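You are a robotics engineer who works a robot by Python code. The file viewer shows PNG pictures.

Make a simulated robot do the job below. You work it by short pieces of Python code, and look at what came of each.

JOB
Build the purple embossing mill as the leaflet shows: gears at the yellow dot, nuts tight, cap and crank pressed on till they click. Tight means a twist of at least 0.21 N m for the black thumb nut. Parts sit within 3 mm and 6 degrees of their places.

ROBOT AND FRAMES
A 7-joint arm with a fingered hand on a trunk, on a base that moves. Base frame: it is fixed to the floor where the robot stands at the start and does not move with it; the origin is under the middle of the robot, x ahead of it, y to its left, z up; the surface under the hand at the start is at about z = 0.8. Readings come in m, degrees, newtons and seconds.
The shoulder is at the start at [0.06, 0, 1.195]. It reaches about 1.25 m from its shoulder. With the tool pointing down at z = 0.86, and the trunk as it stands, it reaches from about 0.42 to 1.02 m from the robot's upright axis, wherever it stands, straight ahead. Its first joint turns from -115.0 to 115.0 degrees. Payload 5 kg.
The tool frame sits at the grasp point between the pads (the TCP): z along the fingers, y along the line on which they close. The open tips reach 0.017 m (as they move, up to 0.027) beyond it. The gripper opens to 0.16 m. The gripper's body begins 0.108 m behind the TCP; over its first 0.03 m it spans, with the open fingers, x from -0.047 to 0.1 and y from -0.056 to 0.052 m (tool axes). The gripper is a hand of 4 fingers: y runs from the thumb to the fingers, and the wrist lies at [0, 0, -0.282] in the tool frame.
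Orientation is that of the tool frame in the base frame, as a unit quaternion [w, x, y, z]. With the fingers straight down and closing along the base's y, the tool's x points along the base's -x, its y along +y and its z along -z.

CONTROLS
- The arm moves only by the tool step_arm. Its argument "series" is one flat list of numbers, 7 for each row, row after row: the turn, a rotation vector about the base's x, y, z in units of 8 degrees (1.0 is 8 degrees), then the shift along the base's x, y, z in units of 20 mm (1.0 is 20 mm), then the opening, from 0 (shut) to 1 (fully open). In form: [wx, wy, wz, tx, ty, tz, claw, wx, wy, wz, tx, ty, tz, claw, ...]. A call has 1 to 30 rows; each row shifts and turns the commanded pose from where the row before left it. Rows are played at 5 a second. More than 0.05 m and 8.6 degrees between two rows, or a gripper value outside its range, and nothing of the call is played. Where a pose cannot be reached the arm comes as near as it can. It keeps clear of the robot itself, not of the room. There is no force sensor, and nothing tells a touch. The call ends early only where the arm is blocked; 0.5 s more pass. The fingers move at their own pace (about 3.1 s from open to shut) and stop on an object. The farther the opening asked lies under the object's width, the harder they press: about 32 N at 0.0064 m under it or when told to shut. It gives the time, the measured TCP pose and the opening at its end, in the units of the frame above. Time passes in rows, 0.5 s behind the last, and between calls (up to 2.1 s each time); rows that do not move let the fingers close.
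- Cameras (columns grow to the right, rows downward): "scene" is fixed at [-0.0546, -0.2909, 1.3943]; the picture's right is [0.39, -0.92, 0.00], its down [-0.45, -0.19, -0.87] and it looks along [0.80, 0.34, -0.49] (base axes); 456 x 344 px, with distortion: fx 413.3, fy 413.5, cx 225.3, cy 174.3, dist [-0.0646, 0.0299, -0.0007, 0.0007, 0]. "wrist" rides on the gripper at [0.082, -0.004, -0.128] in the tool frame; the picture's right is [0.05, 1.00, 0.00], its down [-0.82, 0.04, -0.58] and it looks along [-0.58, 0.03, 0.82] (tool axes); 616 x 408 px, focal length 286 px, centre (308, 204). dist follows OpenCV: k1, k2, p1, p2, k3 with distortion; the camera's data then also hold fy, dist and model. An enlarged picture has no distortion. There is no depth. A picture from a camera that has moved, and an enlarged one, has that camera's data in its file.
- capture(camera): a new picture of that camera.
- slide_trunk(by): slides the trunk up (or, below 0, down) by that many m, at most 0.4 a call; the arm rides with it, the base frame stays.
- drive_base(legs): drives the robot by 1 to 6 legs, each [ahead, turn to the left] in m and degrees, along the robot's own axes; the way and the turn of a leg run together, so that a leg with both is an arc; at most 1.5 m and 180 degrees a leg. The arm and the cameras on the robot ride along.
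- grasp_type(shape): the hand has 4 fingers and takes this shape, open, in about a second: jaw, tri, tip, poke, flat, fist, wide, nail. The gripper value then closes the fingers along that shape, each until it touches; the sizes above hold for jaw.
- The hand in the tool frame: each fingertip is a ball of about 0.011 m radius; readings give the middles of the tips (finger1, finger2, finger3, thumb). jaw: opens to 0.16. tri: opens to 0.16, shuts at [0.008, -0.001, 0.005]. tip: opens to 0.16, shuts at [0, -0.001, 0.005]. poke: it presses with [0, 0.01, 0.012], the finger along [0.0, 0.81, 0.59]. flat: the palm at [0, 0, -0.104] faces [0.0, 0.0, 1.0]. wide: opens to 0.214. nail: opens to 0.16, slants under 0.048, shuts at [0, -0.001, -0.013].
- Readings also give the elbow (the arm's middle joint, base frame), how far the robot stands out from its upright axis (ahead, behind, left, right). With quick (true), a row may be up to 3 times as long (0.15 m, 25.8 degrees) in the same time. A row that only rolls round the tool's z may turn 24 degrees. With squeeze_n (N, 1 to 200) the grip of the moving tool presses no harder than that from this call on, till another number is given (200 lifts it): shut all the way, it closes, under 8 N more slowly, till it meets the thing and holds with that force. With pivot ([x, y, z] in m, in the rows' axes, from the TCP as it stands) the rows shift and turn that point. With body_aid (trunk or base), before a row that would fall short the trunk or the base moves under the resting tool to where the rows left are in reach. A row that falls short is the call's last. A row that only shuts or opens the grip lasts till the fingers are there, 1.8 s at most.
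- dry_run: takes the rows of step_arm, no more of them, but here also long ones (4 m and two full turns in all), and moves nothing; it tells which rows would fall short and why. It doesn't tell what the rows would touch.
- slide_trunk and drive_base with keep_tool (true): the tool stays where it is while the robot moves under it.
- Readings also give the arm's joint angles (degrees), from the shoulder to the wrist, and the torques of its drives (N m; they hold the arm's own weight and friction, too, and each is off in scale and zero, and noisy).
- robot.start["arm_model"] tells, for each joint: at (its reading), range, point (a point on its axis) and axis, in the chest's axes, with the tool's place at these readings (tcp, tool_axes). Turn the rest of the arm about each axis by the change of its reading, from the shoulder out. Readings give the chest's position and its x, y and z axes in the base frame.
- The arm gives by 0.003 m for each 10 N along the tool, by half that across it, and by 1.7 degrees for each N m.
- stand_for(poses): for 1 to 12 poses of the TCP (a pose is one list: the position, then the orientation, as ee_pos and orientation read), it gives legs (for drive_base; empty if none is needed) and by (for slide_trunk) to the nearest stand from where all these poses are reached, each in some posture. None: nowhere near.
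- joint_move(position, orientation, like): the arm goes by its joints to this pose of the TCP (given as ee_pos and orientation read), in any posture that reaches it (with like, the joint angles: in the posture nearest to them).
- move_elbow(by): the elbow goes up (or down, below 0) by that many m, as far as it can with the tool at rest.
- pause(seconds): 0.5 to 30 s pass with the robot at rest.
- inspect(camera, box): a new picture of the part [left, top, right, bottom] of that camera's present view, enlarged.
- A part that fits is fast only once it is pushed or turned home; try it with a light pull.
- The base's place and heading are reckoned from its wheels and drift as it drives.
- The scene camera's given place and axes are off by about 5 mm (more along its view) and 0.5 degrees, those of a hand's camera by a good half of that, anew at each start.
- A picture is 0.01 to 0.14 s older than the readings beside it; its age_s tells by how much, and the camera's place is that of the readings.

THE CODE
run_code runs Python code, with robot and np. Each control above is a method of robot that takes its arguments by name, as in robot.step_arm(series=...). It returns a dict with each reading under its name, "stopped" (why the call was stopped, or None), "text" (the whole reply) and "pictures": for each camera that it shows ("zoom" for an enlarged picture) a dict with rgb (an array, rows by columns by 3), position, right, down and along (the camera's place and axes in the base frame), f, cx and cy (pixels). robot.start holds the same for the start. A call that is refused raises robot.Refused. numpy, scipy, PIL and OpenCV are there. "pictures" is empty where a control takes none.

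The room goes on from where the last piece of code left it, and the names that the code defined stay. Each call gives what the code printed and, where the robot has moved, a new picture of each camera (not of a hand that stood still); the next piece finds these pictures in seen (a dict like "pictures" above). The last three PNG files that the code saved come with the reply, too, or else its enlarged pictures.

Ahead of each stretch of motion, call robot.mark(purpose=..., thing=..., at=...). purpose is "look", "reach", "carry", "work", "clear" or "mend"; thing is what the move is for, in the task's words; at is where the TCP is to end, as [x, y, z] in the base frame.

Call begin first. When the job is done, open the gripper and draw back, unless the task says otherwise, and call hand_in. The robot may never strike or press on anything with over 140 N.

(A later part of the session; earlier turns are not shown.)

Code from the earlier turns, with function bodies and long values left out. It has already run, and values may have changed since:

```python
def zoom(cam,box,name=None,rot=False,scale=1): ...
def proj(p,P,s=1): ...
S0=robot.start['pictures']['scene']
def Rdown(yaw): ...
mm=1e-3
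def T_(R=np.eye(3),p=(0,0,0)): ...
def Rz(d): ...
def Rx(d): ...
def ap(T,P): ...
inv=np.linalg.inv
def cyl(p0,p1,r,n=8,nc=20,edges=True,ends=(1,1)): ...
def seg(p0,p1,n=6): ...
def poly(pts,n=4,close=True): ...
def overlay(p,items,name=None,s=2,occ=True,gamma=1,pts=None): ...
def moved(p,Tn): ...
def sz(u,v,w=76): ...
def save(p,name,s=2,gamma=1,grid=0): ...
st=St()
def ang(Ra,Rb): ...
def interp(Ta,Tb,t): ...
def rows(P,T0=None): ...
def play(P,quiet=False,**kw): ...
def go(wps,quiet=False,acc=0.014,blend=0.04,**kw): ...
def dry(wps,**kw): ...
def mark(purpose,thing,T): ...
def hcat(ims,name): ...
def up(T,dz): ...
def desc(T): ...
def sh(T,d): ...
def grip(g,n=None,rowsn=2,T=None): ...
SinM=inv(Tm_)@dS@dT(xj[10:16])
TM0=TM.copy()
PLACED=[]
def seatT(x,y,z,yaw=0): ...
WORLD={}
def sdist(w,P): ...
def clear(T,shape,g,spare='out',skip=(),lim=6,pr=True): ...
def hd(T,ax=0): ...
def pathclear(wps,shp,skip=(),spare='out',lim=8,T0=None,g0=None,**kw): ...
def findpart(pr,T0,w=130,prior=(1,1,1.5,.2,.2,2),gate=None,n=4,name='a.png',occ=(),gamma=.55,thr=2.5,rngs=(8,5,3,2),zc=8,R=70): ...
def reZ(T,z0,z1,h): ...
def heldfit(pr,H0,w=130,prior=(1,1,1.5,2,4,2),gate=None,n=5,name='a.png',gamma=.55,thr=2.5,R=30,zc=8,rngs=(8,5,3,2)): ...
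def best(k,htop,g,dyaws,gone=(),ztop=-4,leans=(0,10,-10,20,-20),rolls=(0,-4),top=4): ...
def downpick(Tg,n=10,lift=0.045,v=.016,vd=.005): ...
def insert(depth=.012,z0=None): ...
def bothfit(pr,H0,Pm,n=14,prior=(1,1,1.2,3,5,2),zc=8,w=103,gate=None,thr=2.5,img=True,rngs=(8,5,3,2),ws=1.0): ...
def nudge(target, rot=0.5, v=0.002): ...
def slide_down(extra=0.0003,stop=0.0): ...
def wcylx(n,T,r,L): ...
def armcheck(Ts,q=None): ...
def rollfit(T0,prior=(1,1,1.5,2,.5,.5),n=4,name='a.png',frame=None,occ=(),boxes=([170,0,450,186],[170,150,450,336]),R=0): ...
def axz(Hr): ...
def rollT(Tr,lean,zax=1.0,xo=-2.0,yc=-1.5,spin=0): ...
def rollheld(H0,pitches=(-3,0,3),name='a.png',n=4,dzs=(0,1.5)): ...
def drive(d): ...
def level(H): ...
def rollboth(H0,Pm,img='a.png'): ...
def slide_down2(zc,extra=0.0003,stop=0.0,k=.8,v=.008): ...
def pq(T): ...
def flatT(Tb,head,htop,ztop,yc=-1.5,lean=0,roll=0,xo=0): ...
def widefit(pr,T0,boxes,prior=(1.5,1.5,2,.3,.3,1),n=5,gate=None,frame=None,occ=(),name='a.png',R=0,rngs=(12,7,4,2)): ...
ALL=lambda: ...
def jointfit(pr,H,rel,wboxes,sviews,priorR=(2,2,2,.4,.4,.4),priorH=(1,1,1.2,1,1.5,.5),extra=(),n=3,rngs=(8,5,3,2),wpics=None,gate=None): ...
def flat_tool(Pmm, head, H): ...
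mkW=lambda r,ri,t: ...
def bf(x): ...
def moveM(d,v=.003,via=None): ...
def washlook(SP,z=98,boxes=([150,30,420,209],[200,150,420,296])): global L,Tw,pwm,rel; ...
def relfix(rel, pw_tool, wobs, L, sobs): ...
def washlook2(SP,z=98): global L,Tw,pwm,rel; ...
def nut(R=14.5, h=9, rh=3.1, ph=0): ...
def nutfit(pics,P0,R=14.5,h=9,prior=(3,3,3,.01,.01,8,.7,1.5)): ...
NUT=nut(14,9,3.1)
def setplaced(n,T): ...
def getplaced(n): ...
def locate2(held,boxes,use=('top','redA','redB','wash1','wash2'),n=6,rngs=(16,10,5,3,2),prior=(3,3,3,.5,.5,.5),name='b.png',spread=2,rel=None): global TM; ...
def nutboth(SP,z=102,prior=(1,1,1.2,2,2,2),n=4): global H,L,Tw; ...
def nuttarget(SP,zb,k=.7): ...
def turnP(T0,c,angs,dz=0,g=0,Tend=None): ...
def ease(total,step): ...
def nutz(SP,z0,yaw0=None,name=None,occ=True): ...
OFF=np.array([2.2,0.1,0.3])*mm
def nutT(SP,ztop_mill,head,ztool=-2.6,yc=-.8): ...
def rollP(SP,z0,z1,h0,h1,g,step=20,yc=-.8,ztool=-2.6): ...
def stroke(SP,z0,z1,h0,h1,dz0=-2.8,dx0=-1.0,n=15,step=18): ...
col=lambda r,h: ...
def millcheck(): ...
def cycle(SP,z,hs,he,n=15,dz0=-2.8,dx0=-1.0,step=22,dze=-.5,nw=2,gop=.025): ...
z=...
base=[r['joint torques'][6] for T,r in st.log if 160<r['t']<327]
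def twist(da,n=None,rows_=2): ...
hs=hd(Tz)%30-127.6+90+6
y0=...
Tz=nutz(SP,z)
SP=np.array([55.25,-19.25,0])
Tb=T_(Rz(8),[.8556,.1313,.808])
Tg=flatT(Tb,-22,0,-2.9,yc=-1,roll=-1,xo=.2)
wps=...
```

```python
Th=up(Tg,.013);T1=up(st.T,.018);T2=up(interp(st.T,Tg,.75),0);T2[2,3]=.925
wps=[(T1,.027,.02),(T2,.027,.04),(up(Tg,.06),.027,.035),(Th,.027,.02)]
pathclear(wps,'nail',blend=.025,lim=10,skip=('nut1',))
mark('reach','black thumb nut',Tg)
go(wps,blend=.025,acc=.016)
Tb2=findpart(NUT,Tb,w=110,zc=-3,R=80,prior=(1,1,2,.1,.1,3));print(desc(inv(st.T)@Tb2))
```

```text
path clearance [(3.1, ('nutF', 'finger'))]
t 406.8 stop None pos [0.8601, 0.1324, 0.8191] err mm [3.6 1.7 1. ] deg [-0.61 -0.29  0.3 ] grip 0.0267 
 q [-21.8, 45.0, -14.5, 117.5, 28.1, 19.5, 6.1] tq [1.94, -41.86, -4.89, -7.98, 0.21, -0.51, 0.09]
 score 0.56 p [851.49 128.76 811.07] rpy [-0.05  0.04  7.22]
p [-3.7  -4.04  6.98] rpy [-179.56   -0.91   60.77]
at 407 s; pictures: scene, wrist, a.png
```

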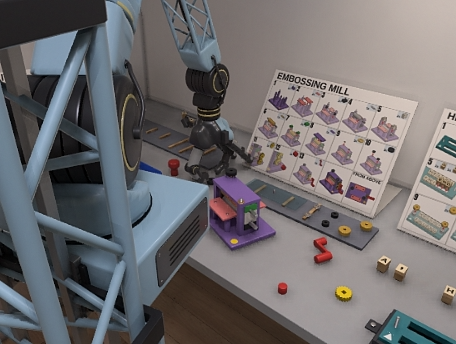

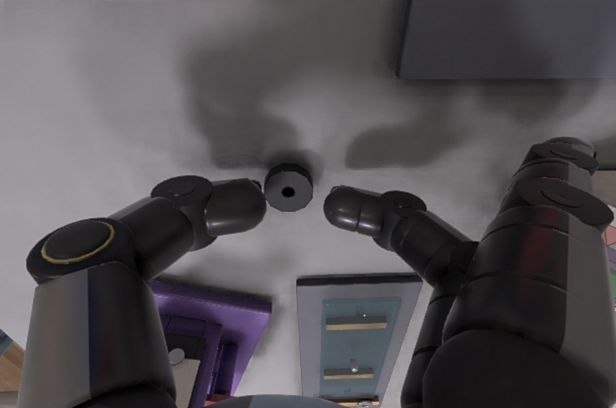

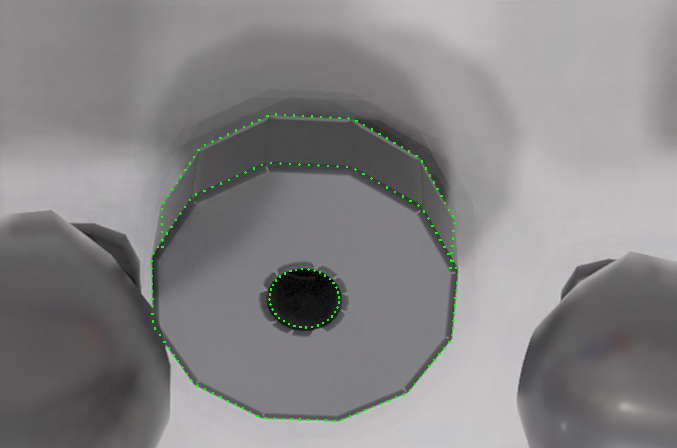

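```python
Tb=T_(Rz(hd(Tb2)),Tb2[:3,3]);Tg=flatT(Tb,hd(Tb2)-30,0,-3.0,yc=-1,roll=-1,xo=0);print(desc(Tg))
go([(up(Tg,.006),.027,.005),(Tg,.027,.004)],blend=.002)
Hq=heldfit(NUT,inv(Tg)@Tb,w=110,zc=-3,R=30,prior=(1,1,1.5,.5,.5,3),n=3,name=None)
if Hq[2,3]>-.002 or abs(Hq[0,3])>.0013 or Hq[2,3]<-.004:
    Tg=Tg@T_(np.eye(3),[Hq[0,3]*.8,0,Hq[2,3]+.0028]);print('trim')
play([(Tg,.027),(Tg,.027),(Tg,0),(Tg,0)],squeeze_n=15);print(st.r['fingertips'])
if st.r['grip_width']>0.012:
    mark('carry','black thumb nut',[.651,-.033,.915])
    go([(up(Tg,.03),0,.008)],acc=.006);print(st.r['fingertips'])
H=heldfit(NUT,inv(Tg)@Tb,w=110,zc=-3,R=30,prior=(1,1,1.5,2,2,5),n=6)
```

```text
p [852.46 128.35 808.08] rpy [179.     0.    67.22]
t 407.7 stop None pos [0.8547, 0.13, 0.8098] err mm [2.2 1.6 1.7] deg [-0.64 -0.44  0.5 ] grip 0.0267 
 q [-20.9, 45.8, -13.7, 117.9, 28.6, 18.1, 5.7] tq [0.39, -41.66, -4.18, -6.91, 0.1, -0.49, 0.2]
 score 0.66 p [ 0.83 -1.48 -2.55] rpy [179.98  -1.79  60.21]
t 409.6 stop None pos [0.8548, 0.13, 0.8101] err mm [2.3 1.6 2. ] deg [-0.6  -0.28  0.6 ] grip 0.0161 
 q [-20.9, 45.8, -13.7, 117.9, 28.6, 18.1, 5.7] tq [1.57, -41.82, -4.61, -6.58, 0.16, -0.47, 0.27]
[[0.0299, 0.1084, -0.0021], [0.0001, 0.0179, -0.012], [-0.0302, 0.1079, -0.0023], [0.0007, -0.0232, -0.0127]]
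t 410.9 stop None pos [0.8564, 0.1295, 0.8419] err mm [3.9 1.1 3.8] deg [-0.48 -0.47  0.6 ] grip 0.0161 
 q [-22.6, 42.6, -15.7, 118.6, 27.3, 20.9, 6.9] tq [0.91, -39.37, -4.92, -7.85, 0.01, -0.46, 0.09]
[[0.0303, 0.1029, 0.0005], [0.0001, 0.0179, -0.012], [-0.0303, 0.0955, 0.0043], [0.0007, -0.0232, -0.0127]]
 score 0.64 p [ 0.42 -1.84 -2.03] rpy [178.51  -0.71  52.74]
at 411 s; pictures: scene, wrist, a.png
```

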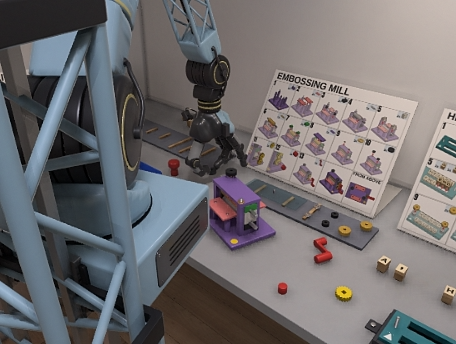

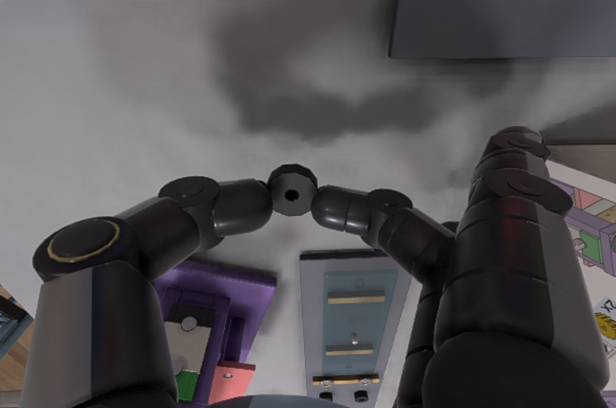

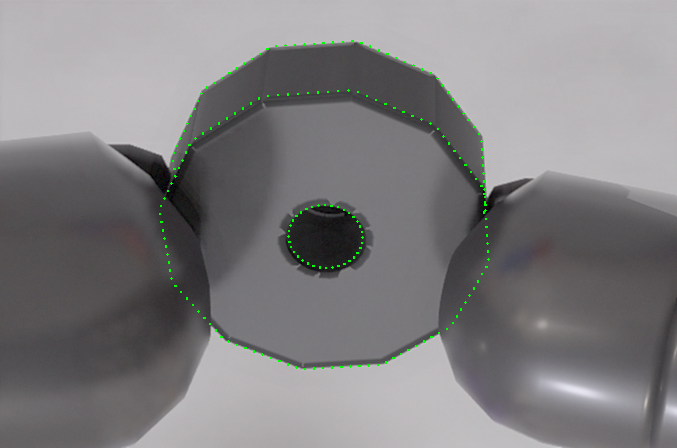

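```python
WORLD.pop('nut1');TM=sh(TM0,-OFF)
Th=flat_tool(SP+[0,0,115],-22,H);Ta=up(Th,.016);T1=interp(st.T,Ta,.2);T1[2,3]=Ta[2,3]+.003
wps=[(T1,0,.035),(Ta,0,.04),(Th,0,.008)]
pathclear(wps,'nail',spare='both',blend=.025,g0=.018,lim=14)
mark('carry','black thumb nut',up(Th,-.008))
go(wps,blend=.025,acc=.01)
H=heldfit(NUT,H,w=110,zc=-3,R=0,prior=(1,1,1.5,2,2,3),n=3,name=None)
BN=([190,0,460,179],[250,90,410,196])
rel=locate2((NUT,H),BN,n=4,rngs=(14,8,4,2),spread=1.5);nutboth(SP)
```

```text
path clearance []
t 413.9 stop None pos [0.6555, -0.0334, 0.924] err mm [2.8 0.4 1.2] deg [-0.67 -0.45  0.56] grip 0.0161 
 q [-3.8, 22.1, -16.7, 145.8, 24.8, 13.5, -14.9] tq [1.58, -27.6, -2.76, -6.36, 0.13, -0.44, 0.05]
 score 0.61 p [ 0.38 -1.66 -2.18] rpy [-179.37   -2.35   53.17]
 locate2 0.71 dev [1.29 0.6  0.91] [-0.5  -0.65 -0.74] sd [0.1  0.06 0.13]
 score 0.56 p [ 54.04 -18.79 113.87] rpy [ -0.44   2.24 143.31]
 bottom [ 54.5  -19.01 100.98] axis tilt deg [-2.06  0.99] | H p [ 0.17 -1.66 -1.82] rpy [-179.62   -2.25   52.97] tilt in tool [1.05 2.02]
at 414 s; pictures: scene, wrist, b.png, a.png
```

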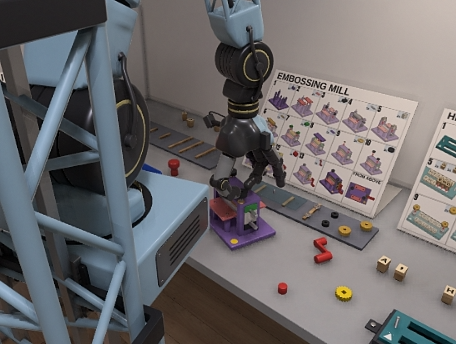

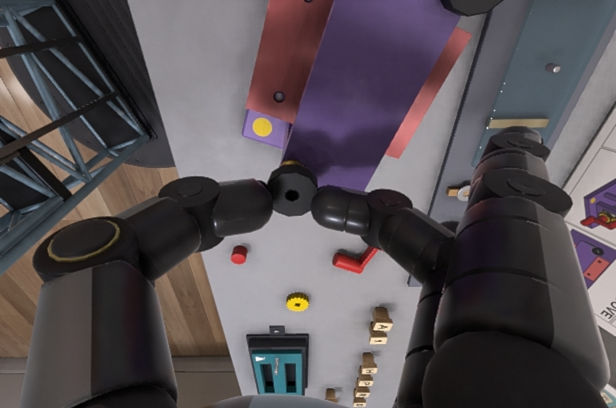

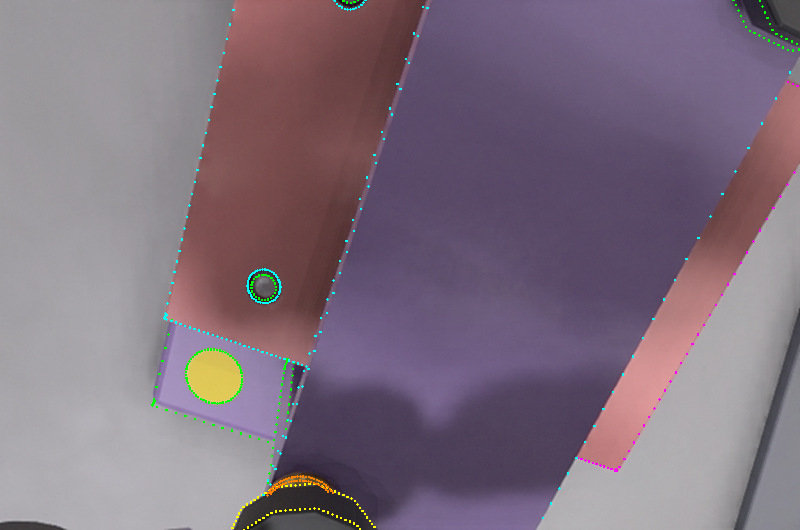

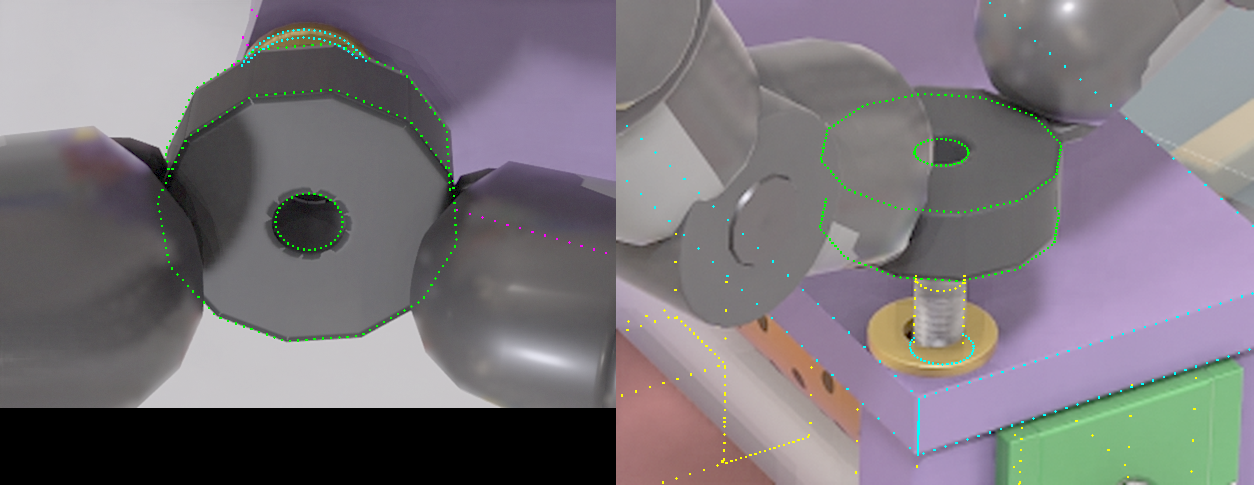

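```python
Tn=nuttarget(SP+[-.2,0,0],98.6)
go([(Tn,0,.002)])
rel=locate2((NUT,H),BN,n=2,rngs=(10,5,3,2),spread=1);nutboth(SP,100)
```

```text
t 415.4 stop None pos [0.6544, -0.0346, 0.9227] err mm [ 2.5 -0.4  2.2] deg [-0.42 -0.44  0.57] grip 0.0161 
 q [1.0, 21.7, -12.6, 146.6, 27.0, 11.7, -18.2] tq [1.72, -25.53, -2.29, -5.76, 0.25, -0.55, 0.18]
 locate2 0.70 dev [-0.45  0.26 -0.73] [0.12 0.04 0.02] sd [0.1  0.05 0.13]
 score 0.52 p [ 55.2  -18.88 112.42] rpy [  0.02   0.53 143.35]
 bottom [ 55.29 -18.95  99.52] axis tilt deg [-0.42  0.33] | H p [ 0.27 -1.69 -2.01] rpy [-179.57   -2.04   52.91] tilt in tool [0.89 1.88]
at 415 s; pictures: scene, wrist, b.png, a.png
```

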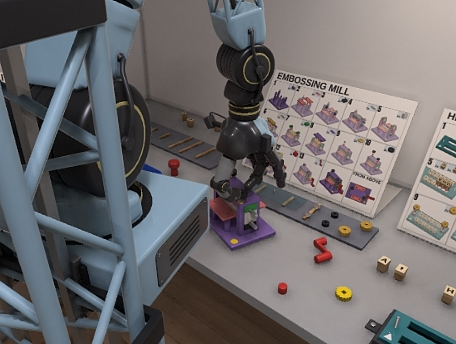

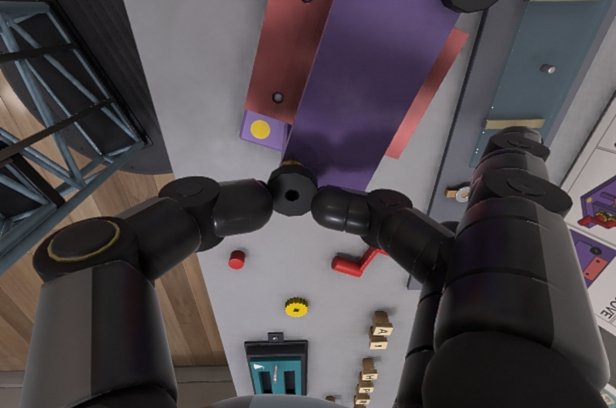

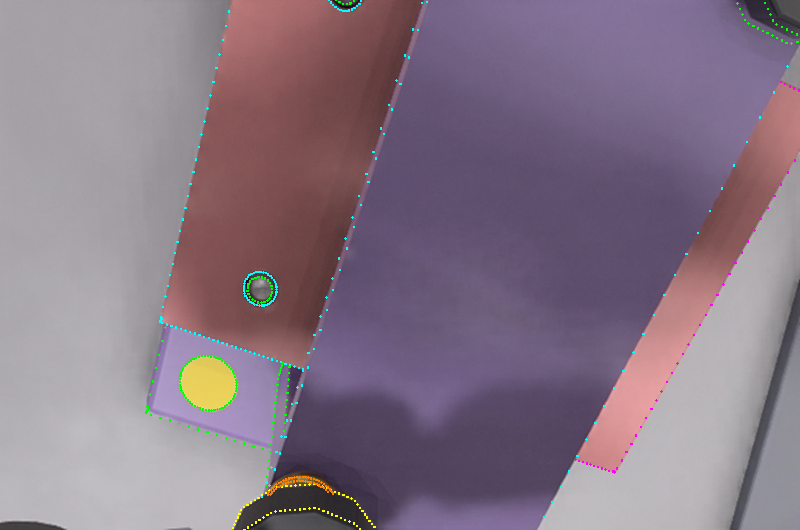

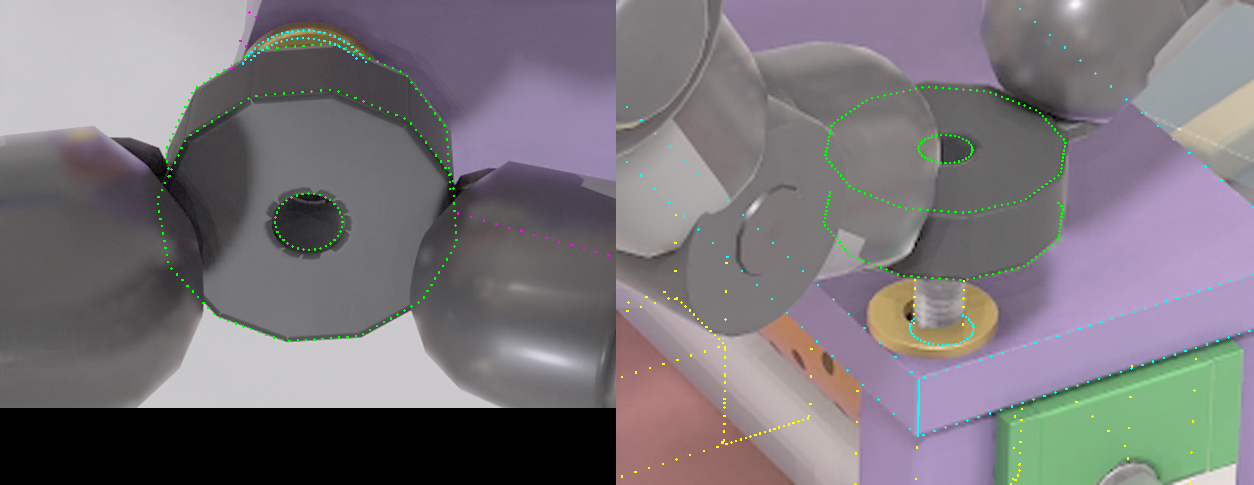

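```python
Tn=sh(st.T,TM0[:3,:3]@np.array([-.0002,-.0004,-.0066]))
go([(Tn,0,.0025)]);print(st.r['fingertips'])
rel=locate2((NUT,H),BN,n=2,rngs=(10,5,3,2),spread=1);nutboth(SP,100)
c=ap(st.T,H[:3,3]);print(c*1000,(ap(TM0,SP*mm)-OFF)*1000)
P=turnP(st.T,c,ease(-252,8.4),dz=-.0008);print(len(P));print(robot.dry_run(series=rows(P[1::2]))['text'][:300])
```

```text
t 416.2 stop None pos [0.654, -0.0338, 0.9173] err mm [ 2.3 -0.   3.4] deg [-0.51 -0.5   0.41] grip 0.0154 
 q [2.0, 22.4, -11.4, 146.7, 27.7, 10.6, -18.7] tq [1.31, -26.0, -2.54, -6.1, 0.19, -0.34, 0.17]
[[0.03, 0.1028, 0.0013], [-0.0002, 0.0192, -0.0108], [-0.0303, 0.0955, 0.0043], [0.0, -0.022, -0.014]]
 locate2 0.72 dev [-0.04 -0.25 -1.1 ] [-0.02  0.    0.06] sd [0.1  0.06 0.13]
 score 0.55 p [ 54.86 -19.03 107.02] rpy [  0.93  -0.96 144.36]
 bottom [ 54.56 -19.07  94.12] axis tilt deg [1.32 0.19] | H p [ 0.46 -1.17 -2.11] rpy [-178.63   -0.55   51.86] tilt in tool [-0.74  1.28]
[650.7615 -32.9261 915.9957] [651.1796 -32.7058 809.8758]
31
would fall short: row 15 (row 15: joint 4, 7 at its end (1 is at the shoulder); short by 0.001 m and 5.0 degrees; another posture of the arm reaches the last pose; with body_aid the robot looks for a place from which the rows are in reach)
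fingertips at the last pose, as now bent (base frame): [[0.6
at 416 s; pictures: scene, wrist, b.png, a.png
```

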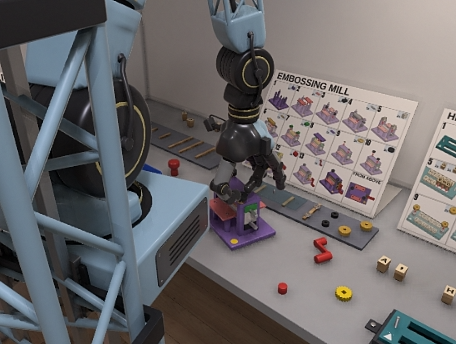

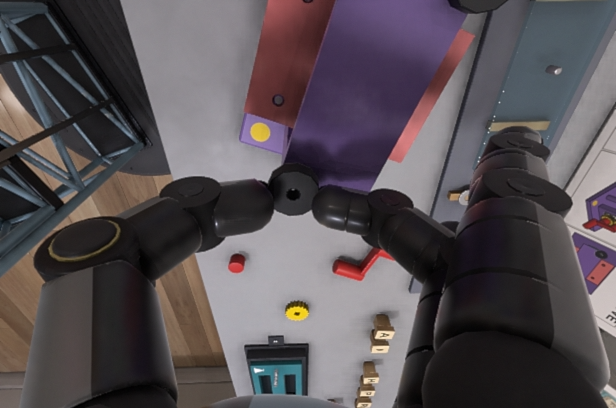

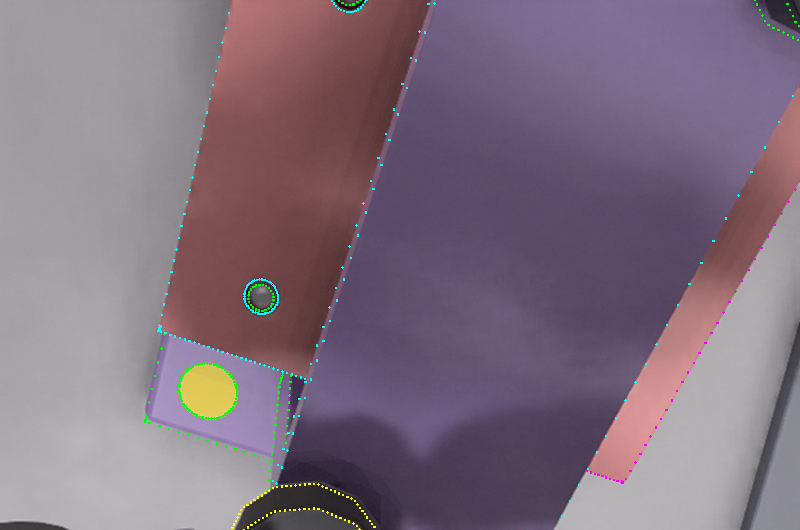

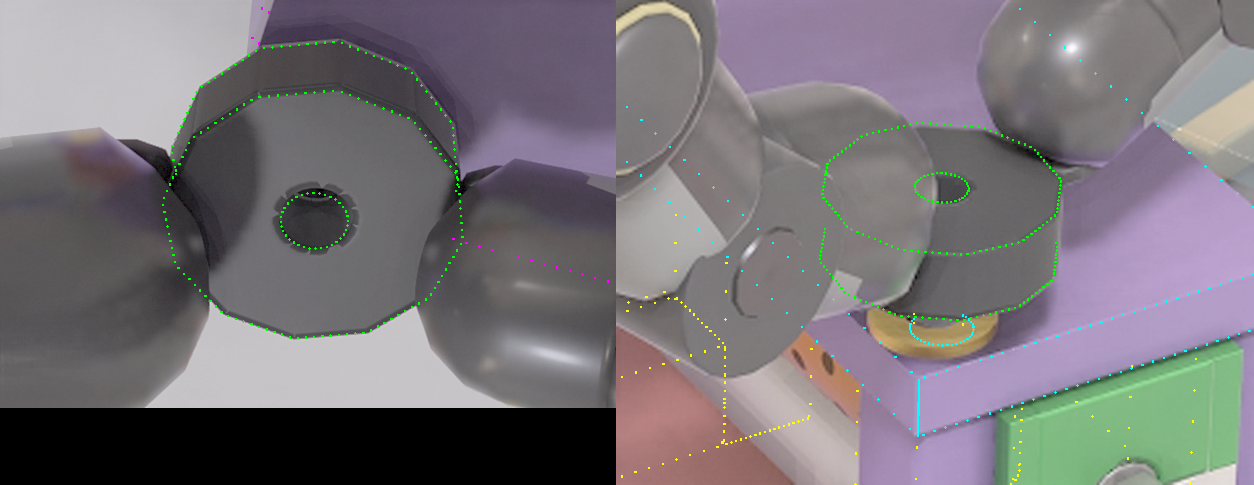

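```python
h0=hd(st.T,1);z=107.0
P=turnP(st.T,c,ease(-246-h0,8.4),dz=-.0014);print(len(P));print(robot.dry_run(series=rows(P[1::2]))['text'][:120])
mark('work','black thumb nut',P[-1][0])
Tz=nutz(SP,107.2)
play(P);st.h=-246;print(st.r['fingertips'])
Tz=nutz(SP,106.6,name='a.png')
H=heldfit(NUT,H,w=110,zc=-3,R=20,prior=(1,1,1.5,1.5,1.5,8),n=6,name='b.png')
```

```text
28
every row is in reach
fingertips at the last pose, as now bent (base frame): [[0.584, 0.05, 0.915], [0.646, -0.014, 0.92
 nut top 0.67 p [ 55.29 -19.18 107.05] rpy [-0.11 -0.04 22.14] yaw30 22.1
t 422.2 stop None pos [0.6551, -0.0293, 0.9153] err mm [4.4 2.4 2.8] deg [ 0.67 -0.34  0.35] grip 0.0167 
 q [-43.1, 43.5, -63.6, 144.7, 73.0, 40.9, 163.5] tq [2.04, -24.22, -7.87, -2.7, -0.39, -0.8, 0.26]
[[0.03, 0.1028, 0.0013], [0.0004, 0.0196, -0.013], [-0.0303, 0.0955, 0.0043], [0.0, -0.022, -0.014]]
 nut top 0.65 p [ 55.32 -19.14 106.44] rpy [ 0.09 -0.05 12.86] yaw30 12.9
 score 0.62 p [ 0.33 -0.94 -2.41] rpy [179.56  -1.53  51.78]
at 422 s; pictures: scene, wrist, a.png, b.png
```

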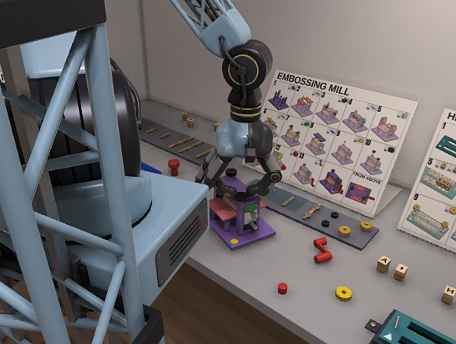

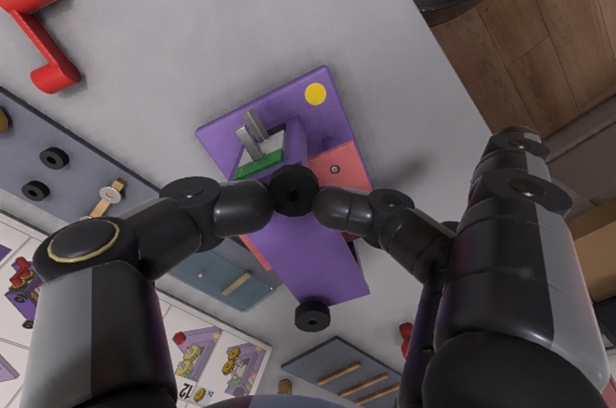

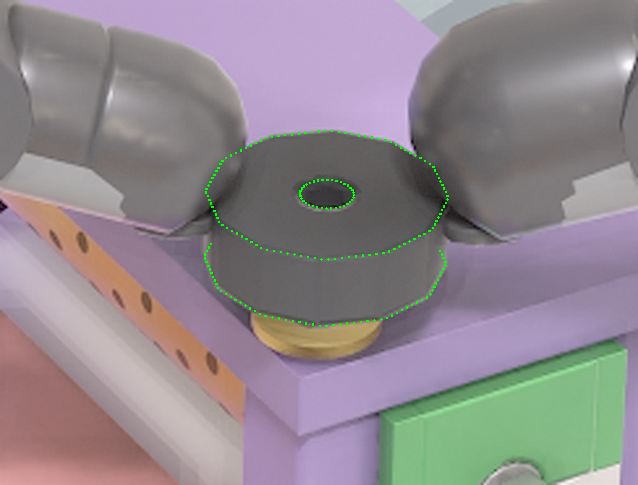

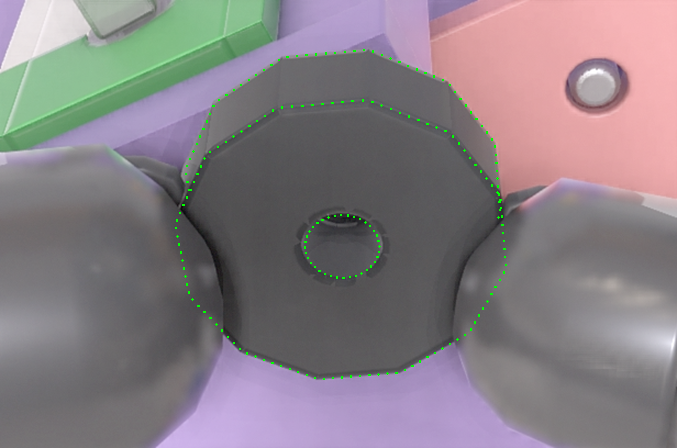

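```python
def cycle2(SP,z,hs,he,yawn,n=15,step=22,dze=-.5,nw=2,gop=.026,pre=np.array([0,0,-.0015]),sstep=None):
    h0=st.h;P=[(st.T,gop)];Tl=T_(Rdown(h0),st.T[:3,3])
    if ang(Tl[:3,:3],st.T[:3,:3])>.3: P.append((Tl,gop))
    d0=st.T[:3,3]-nutT(SP,z,h0)[:3,3];a=ease(hs-h0,step)
    for x in a:
        f=x/a[-1];P.append((sh(nutT(SP,z,h0+x),d0*(1-f)+pre*f),gop))
    play(P,quiet=True);st.h=hs
    Hn=inv(st.T)@sh(TM0@seatT(SP[0],SP[1],z,yawn),-OFF+pre)
    Hn=heldfit(NUT,Hn,w=110,zc=-3,R=30,prior=(1,1,1.5,.5,.5,2),n=3,name='b.png')
    e=Hn[:3,3]-np.array([0,-.0009,-.0027]);e=np.clip(e,-.003,.003)*np.array([.8,.8,.9])
    Tq=st.T@T_(np.eye(3),e);d1=Tq[:3,3]-nutT(SP,z,hs)[:3,3];print(' trim',(e*1000).round(1),'d1',(d1*1000).round(1))
    P=([(Tq,gop)] if np.linalg.norm(e)>.0008 else [])+[(Tq,0)]*nw;a=ease(he-hs,sstep or step)
    for x in a:
        w=max(0,1-abs(x)/120);P.append((sh(up(nutT(SP,z+x/360,hs+x),dze*mm*(1-w)),d1*w+dE*(1-w)*abs(x)/240),0))
    play(P,squeeze_n=n);st.h=he;return d1
dE=np.array([-.0004,.001,0]);pre=np.array([0,0,-.0015]);z=Tz[2,3]*1000
for i in range(2):
    z0=z;d1=cycle2(SP,z,-6,-246,hd(Tz),pre=pre);pre=(pre+d1)/2 if i else d1
    Tz=nutz(SP,z-.66,name='a.png');z=Tz[2,3]*1000;print('sank',round(z0-z,2))
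    if z0-z<.55: break
```

```text
score 0.64 p [-0.05 -1.22 -6.05] rpy [ 179.99    0.24 -157.58]
 trim [-0.  -0.3 -2.7] d1 [-0.3 -0.   1.2]
t 430.5 stop None pos [0.6546, -0.0298, 0.9148] err mm [4.1 1.2 2.2] deg [ 0.37 -0.62  0.01] grip 0.0179 
 q [-43.4, 42.9, -63.4, 145.9, 76.3, 39.4, 160.9] tq [1.77, -25.68, -9.49, -4.14, -0.05, -0.46, 0.15]
 nut top 0.63 p [ 55.35 -19.1  105.83] rpy [ 0.   -0.04 10.28] yaw30 10.3
sank 0.61
 score 0.67 p [-1.24 -0.45 -2.6 ] rpy [-179.69   -1.97 -158.5 ]
 trim [-1.   0.4  0.1] d1 [-0.  -1.   1.1]
t 438.7 stop None pos [0.6549, -0.0294, 0.9132] err mm [4.4 1.6 1.3] deg [ 0.34 -0.51 -0.35] grip 0.0183 
 q [-43.8, 43.4, -63.8, 145.9, 76.7, 39.8, 161.1] tq [0.85, -25.79, -7.37, -3.62, -0.06, 0.48, 0.19]
 nut top 0.62 p [ 55.33 -19.13 105.17] rpy [ 0.03 -0.03  9.09] yaw30 9.1
sank 0.66
at 439 s; pictures: scene, wrist, b.png, a.png
```

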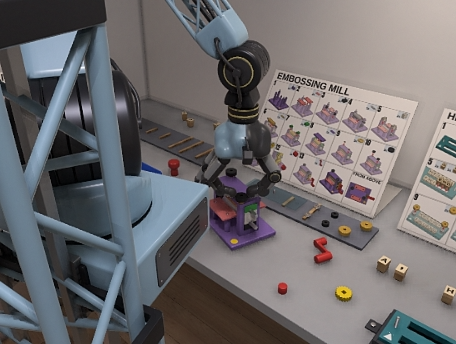

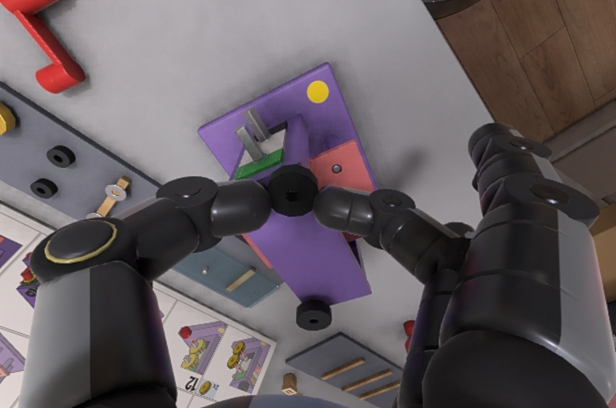

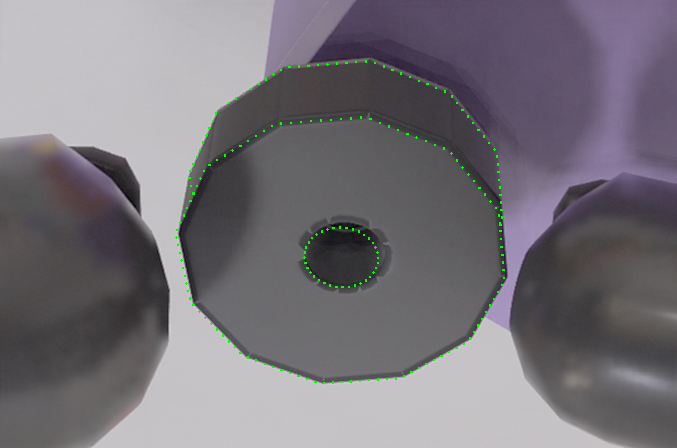

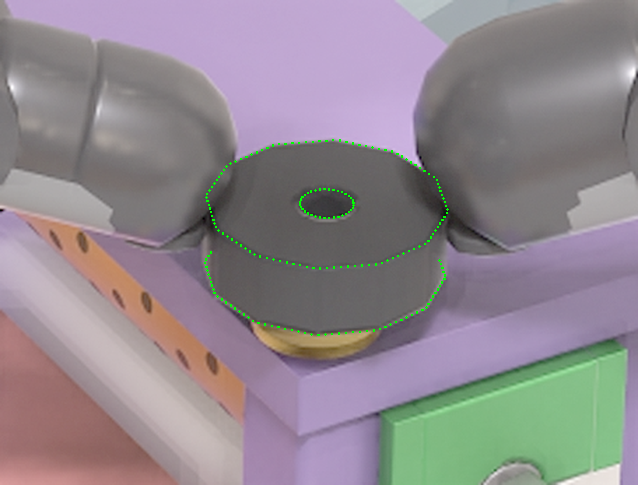

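```python
for i in range(3):
    z0=z;d1=cycle2(SP,z,-6,-246,hd(Tz),pre=pre,n=15 if i<2 else 12);pre=(pre+d1)/2
    Tz=nutz(SP,z-.6,name='a.png');z=Tz[2,3]*1000;print('sank',round(z0-z,2))
    if z0-z<.55: break
millcheck()
```

```text
score 0.68 p [-0.64 -0.94 -2.34] rpy [-179.48   -2.02 -158.26]
 trim [-0.5 -0.   0.3] d1 [-0.2 -1.   0.8]
t 446.9 stop None pos [0.6546, -0.0302, 0.9132] err mm [4.1 0.8 1.9] deg [ 0.27 -0.18  0.13] grip 0.0171 
 q [-44.1, 44.1, -64.1, 145.8, 76.7, 40.3, 160.8] tq [0.7, -26.2, -7.3, -1.77, -0.52, 0.51, 0.19]
 nut top 0.62 p [ 55.34 -19.12 104.49] rpy [ 0.07 -0.05 11.71] yaw30 11.7
sank 0.68
 score 0.65 p [ 0.33  0.24 -3.35] rpy [-179.95   -1.73 -157.82]
 trim [ 0.3  0.9 -0.6] d1 [ 0.8 -0.6  1.6]
t 455.1 stop None pos [0.6533, -0.0298, 0.9119] err mm [2.8 1.2 1.3] deg [ 0.3  -0.29 -0.35] grip 0.0182 
 q [-44.1, 44.5, -64.2, 145.9, 77.2, 40.7, 160.8] tq [1.65, -25.53, -9.38, -4.02, 0.05, -0.47, 0.21]
 nut top 0.63 p [ 55.31 -19.16 103.81] rpy [ 0.04 -0.02 13.27] yaw30 13.3
sank 0.68
 score 0.70 p [ 0.11 -2.22 -2.55] rpy [-179.65   -1.62 -159.2 ]
 trim [ 0.1 -1.1  0.1] d1 [-0.7 -0.5  1.2]
t 463.2 stop None pos [0.6528, -0.03, 0.9113] err mm [2.3 1.  1.4] deg [ 0.43 -0.38 -0.1 ] grip 0.0187 
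 q [-44.2, 44.7, -64.4, 145.8, 77.6, 41.0, 160.2] tq [2.19, -25.5, -8.72, -2.85, -0.21, -0.48, 0.1]
 nut top 0.62 p [ 55.32 -19.15 103.15] rpy [ 0.02 -0.02 12.42] yaw30 12.4
sank 0.66
 mill p [ 0.13 -0.34 -0.  ] rpy [0.   0.   0.05]
at 463 s; pictures: scene, wrist, b.png, a.png
```

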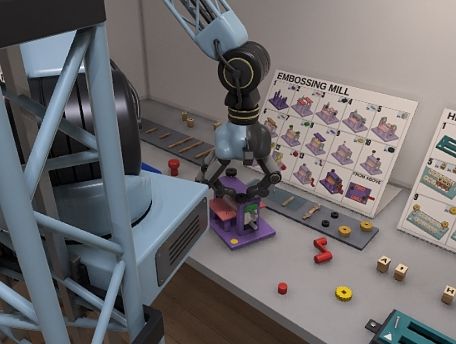

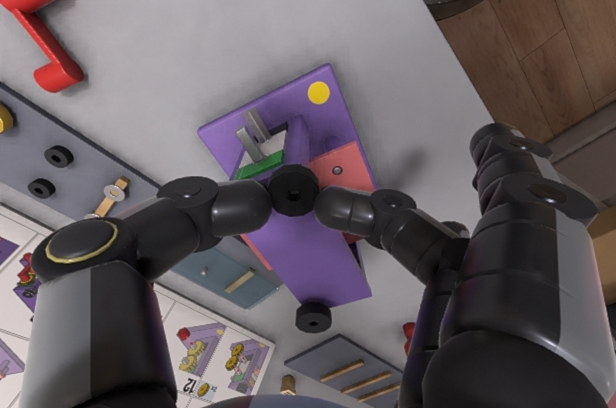

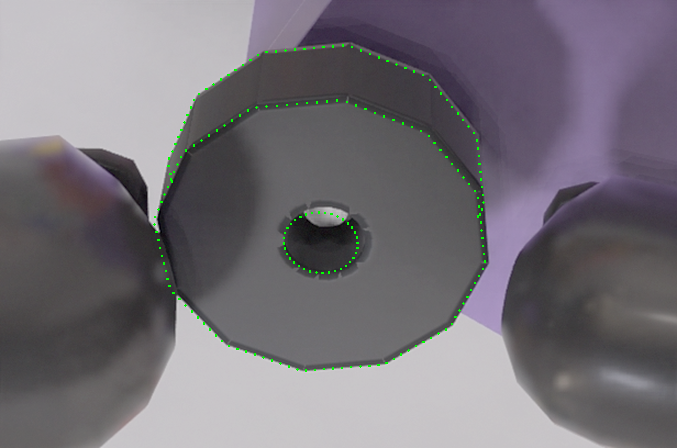

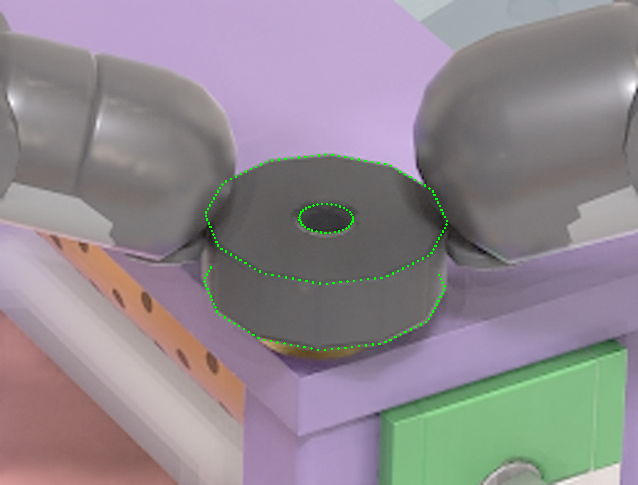

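```python
d1=cycle2(SP,z,-6,-36,hd(Tz),pre=pre,n=40,nw=7,sstep=10)
y0=hd(Tz);hi=0
for k in range(12):
    j=st.r['joint torques'][6]
    Tz=nutz(SP,z,name='a.png');print('   lag',round((hd(Tz)-y0-(st.h+6)+15)%30-15,1))
    hi=hi+1 if j>=.52 else 0
    if hi>=2 or j>.66 or st.h<-225: break
    twist(-30 if j<.28 else (-16 if j<.45 else -8),rows_=3 if j<.28 else 2)
millcheck()
```

```text
score 0.60 p [ 0.2  -2.1  -1.88] rpy [-179.53   -1.52 -158.91]
 trim [ 0.2 -1.   0.7] d1 [-1.2 -0.3  0.5]
t 470.5 stop None pos [0.6547, -0.0306, 0.9125] err mm [3.8 2.8 1.9] deg [-0.87 -0.06  0.26] grip 0.0148 
 q [-13.2, 25.4, -26.9, 145.8, 44.2, 15.1, -19.4] tq [1.97, -24.59, -3.78, -4.51, 0.31, -0.01, 0.15]
 nut top 0.55 p [ 55.35 -19.11 103.07] rpy [-0.03 -0.01 10.97] yaw30 11.0
   lag -1.5
471.5 h -66 J7 0.28 w 0.0148 [[0.0301, 0.0948, 0.004], [-0.0004, 0.0187, -0.0109], [-0.0297, 0.1001, 0.0034], [0.0, -0.0214, -0.0151]]
 nut top 0.59 p [ 55.33 -19.14 102.98] rpy [-0.06 -0.06  8.81] yaw30 8.8
   lag -3.6
472.2 h -82 J7 0.26 w 0.0147 [[0.0301, 0.0948, 0.004], [-0.0004, 0.0187, -0.0109], [-0.0297, 0.1001, 0.0034], [0.0, -0.0214, -0.0151]]
 nut top 0.58 p [ 55.32 -19.14 102.94] rpy [ 0.02  0.01 22.59] yaw30 22.6
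   lag -3.8
473.1 h -112 J7 0.2 w 0.0147 [[0.0301, 0.0948, 0.004], [-0.0004, 0.0187, -0.0109], [-0.0297, 0.1001, 0.0034], [-0.0002, -0.0225, -0.0126]]
 nut top 0.62 p [ 55.22 -19.3  102.95] rpy [ 0.    0.02 -4.9 ] yaw30 25.1
   lag -1.3
474.2 h -142 J7 0.58 w 0.0147 [[0.0301, 0.0948, 0.004], [-0.0004, 0.0187, -0.0109], [-0.0297, 0.1001, 0.0034], [-0.0002, -0.0225, -0.0126]]
 nut top 0.00 p [ 55.25 -19.25 102.15] rpy [0. 0. 0.] yaw30 0.0
   lag 3.6
475.0 h -150 J7 0.75 w 0.0146 [[0.0301, 0.0948, 0.004], [-0.0004, 0.0187, -0.0109], [-0.0297, 0.1001, 0.0034], [-0.0002, -0.0225, -0.0126]]
 nut top 0.00 p [ 55.25 -19.25 102.15] rpy [0. 0. 0.] yaw30 0.0
   lag 11.6
 mill p [ 0.1  -0.24  0.  ] rpy [-0.01  0.    0.06]
at 475 s; pictures: scene, wrist, b.png, a.png
```

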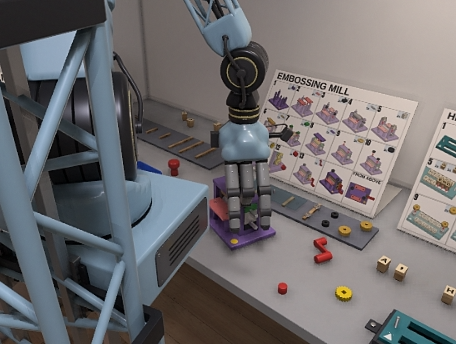

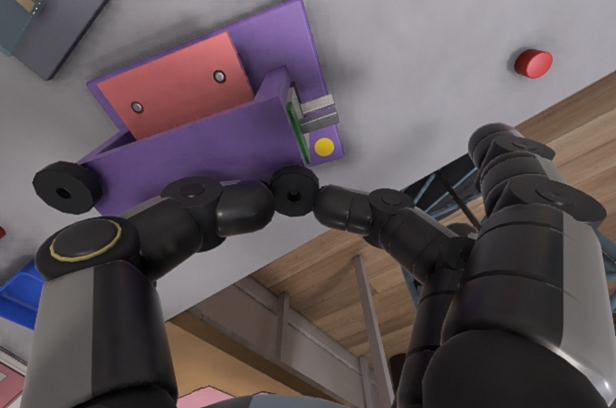

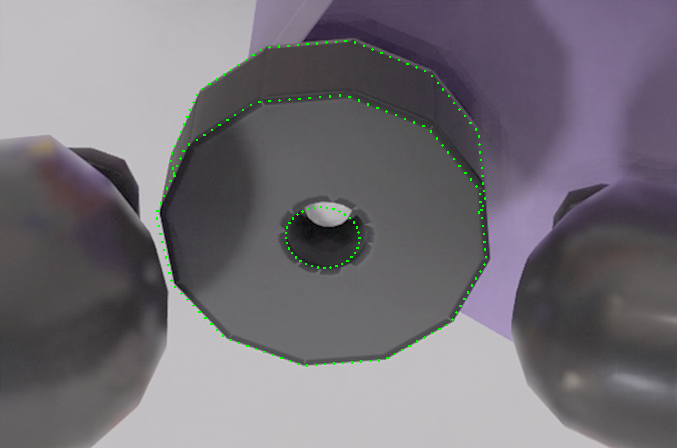

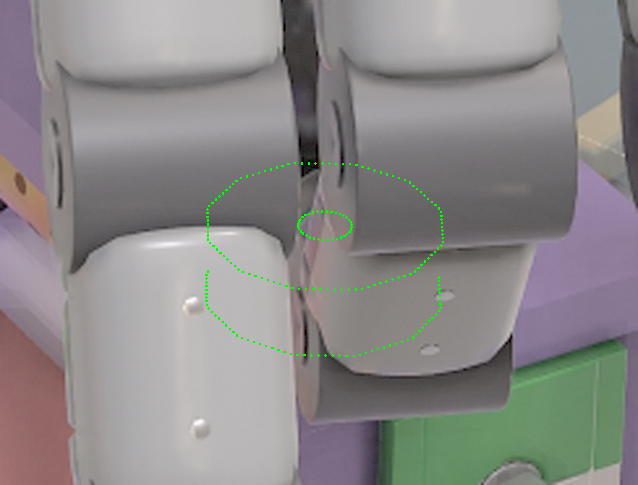

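```python
mark('clear','black thumb nut',up(st.T,.03))
grip(0.027,rowsn=1)
PLACED.append(('nutN',NUT,seatT(55.3,-19.15,102.9,0)));WORLD['nutN']=('c',TM0@seatT(SP[0],SP[1],94),np.array([.014,.0047]))
Z=[zoom('scene',b) for b in ([246,148,322,205],[300,158,376,215])]
hcat([overlay(z_,[],s=1.7,gamma=.9) for z_ in Z],'a.png')
Z=[zoom('scene',b) for b in ([302,232,342,268],[268,275,298,299],[328,281,360,307],[250,110,310,155])]
ims=[overlay(z_,[],s=1.0,gamma=.6) for z_ in Z];hcat(ims[:3],'b.png');ims[3].resize((912,688)).save('c.png')
```

```text
t 476.5 stop None pos [0.6528, -0.0314, 0.9112] err mm [3.2 1.9 0.6] deg [0.03 0.51 0.25] grip 0.0274 
 q [-34.8, 35.3, -52.3, 145.5, 68.4, 29.4, 71.6] tq [1.26, -26.73, -7.59, -5.72, 0.1, -0.41, 0.21]
 tips [-0.0004, 0.0253, -0.0115] [-0.0002, -0.0275, -0.014]
at 476 s; pictures: scene, wrist, a.png, b.png, c.png
```

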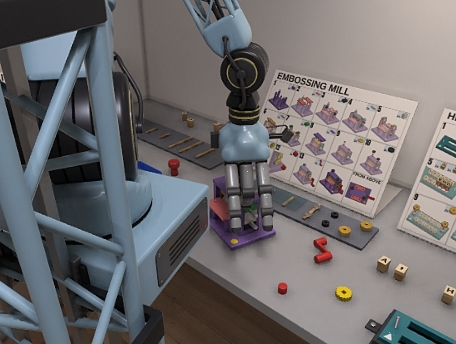

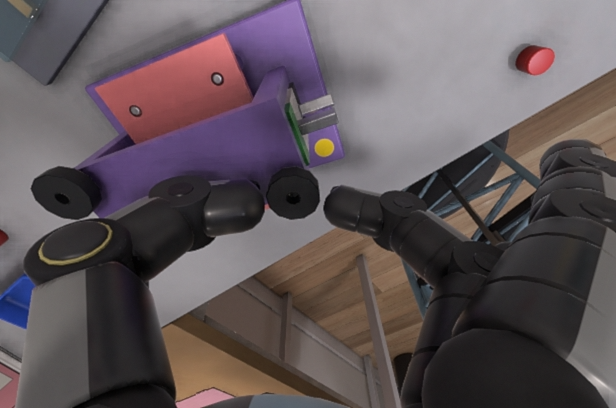

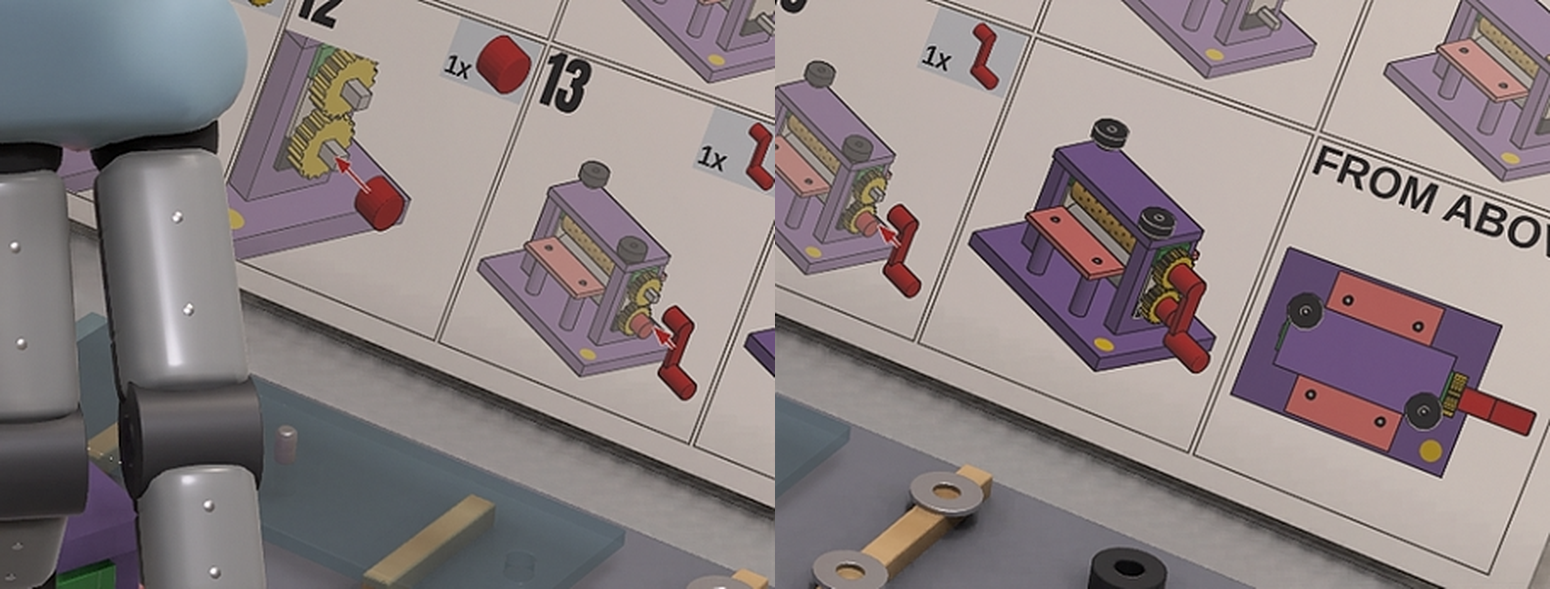

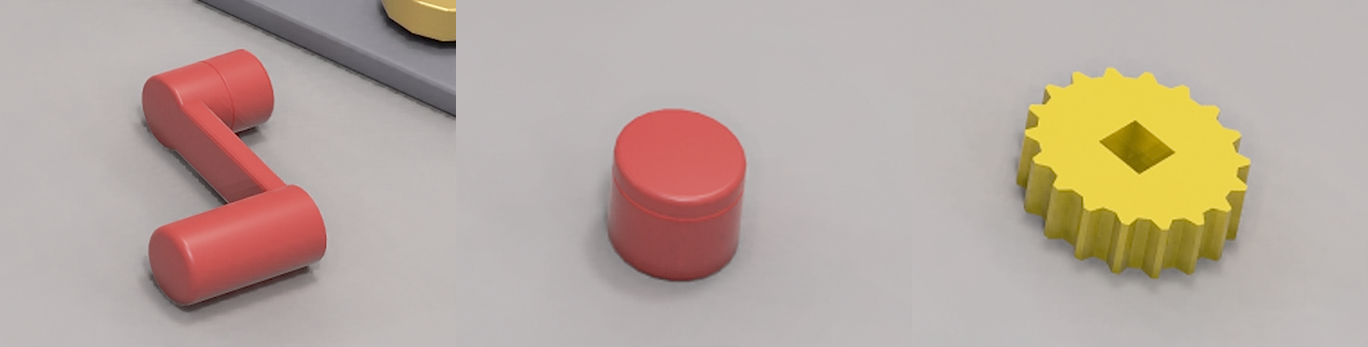

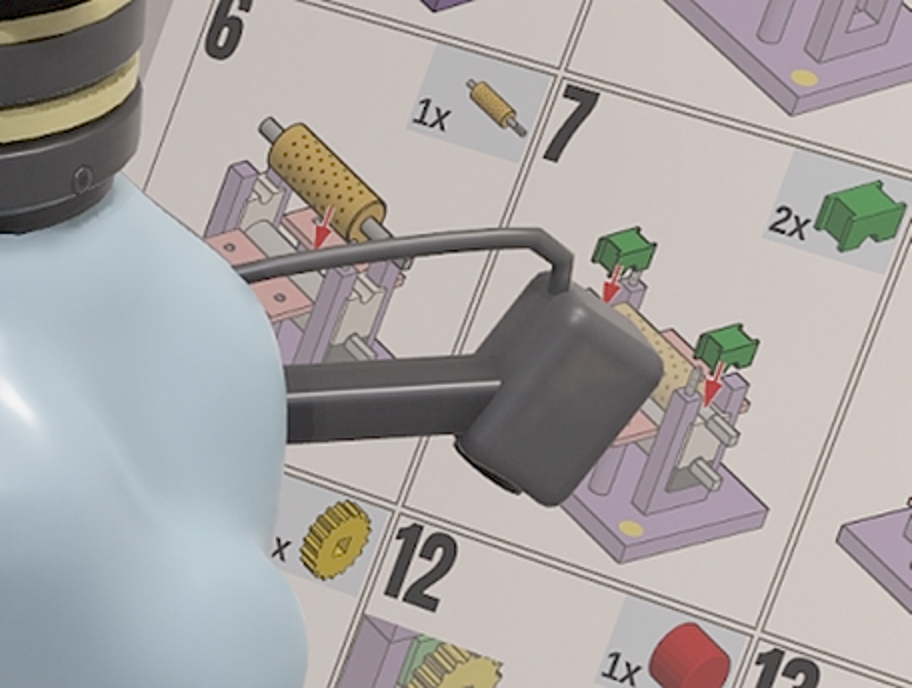

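```python
TMc=sh(TM0,-OFF);SC=TMc@SinM
def szC(P,w=40):
    return moved(sz(*proj(moved(S0,SC),np.array(P))[0],w=w),SC)
def gear(ro=17.3,rr=15.2,t=10,sq=7.6,ph=0,N=18,wt=.09,wr=.27,bottom=True,inner=False):
    # origin: centre of the upper (outer) face, z outward; square hole along x,y
    pr=[cyl((0,0,-t),(0,0,-.05),rr-.1,edges=False)]
    for z in (0,-t) if bottom else (0,):
        for i in range(N):
            a=2*np.pi*i/N+np.radians(ph);q=[(r*np.cos(a+da*2*np.pi/N),r*np.sin(a+da*2*np.pi/N),z) for da,r in ((-wr,rr),(-wt,ro),(wt,ro),(wr,rr),(1-wr,rr))]
            pr+=poly(q,n=1,close=False) if z==0 else [seg(q[1],q[2],1),seg(q[3],q[4],1)]
    pr+=poly([(sq/2*a,sq/2*b,0) for a,b in ((1,1),(1,-1),(-1,-1),(-1,1))],n=6)
    return pr
Sg1=szC([.565,-.28,.805],30);save(Sg1,'a.png',s=2,gamma=.8,grid=0)
print(Sg1['rgb'].shape)
```

```text
(347, 456, 3)
at 476 s; pictures: a.png
```

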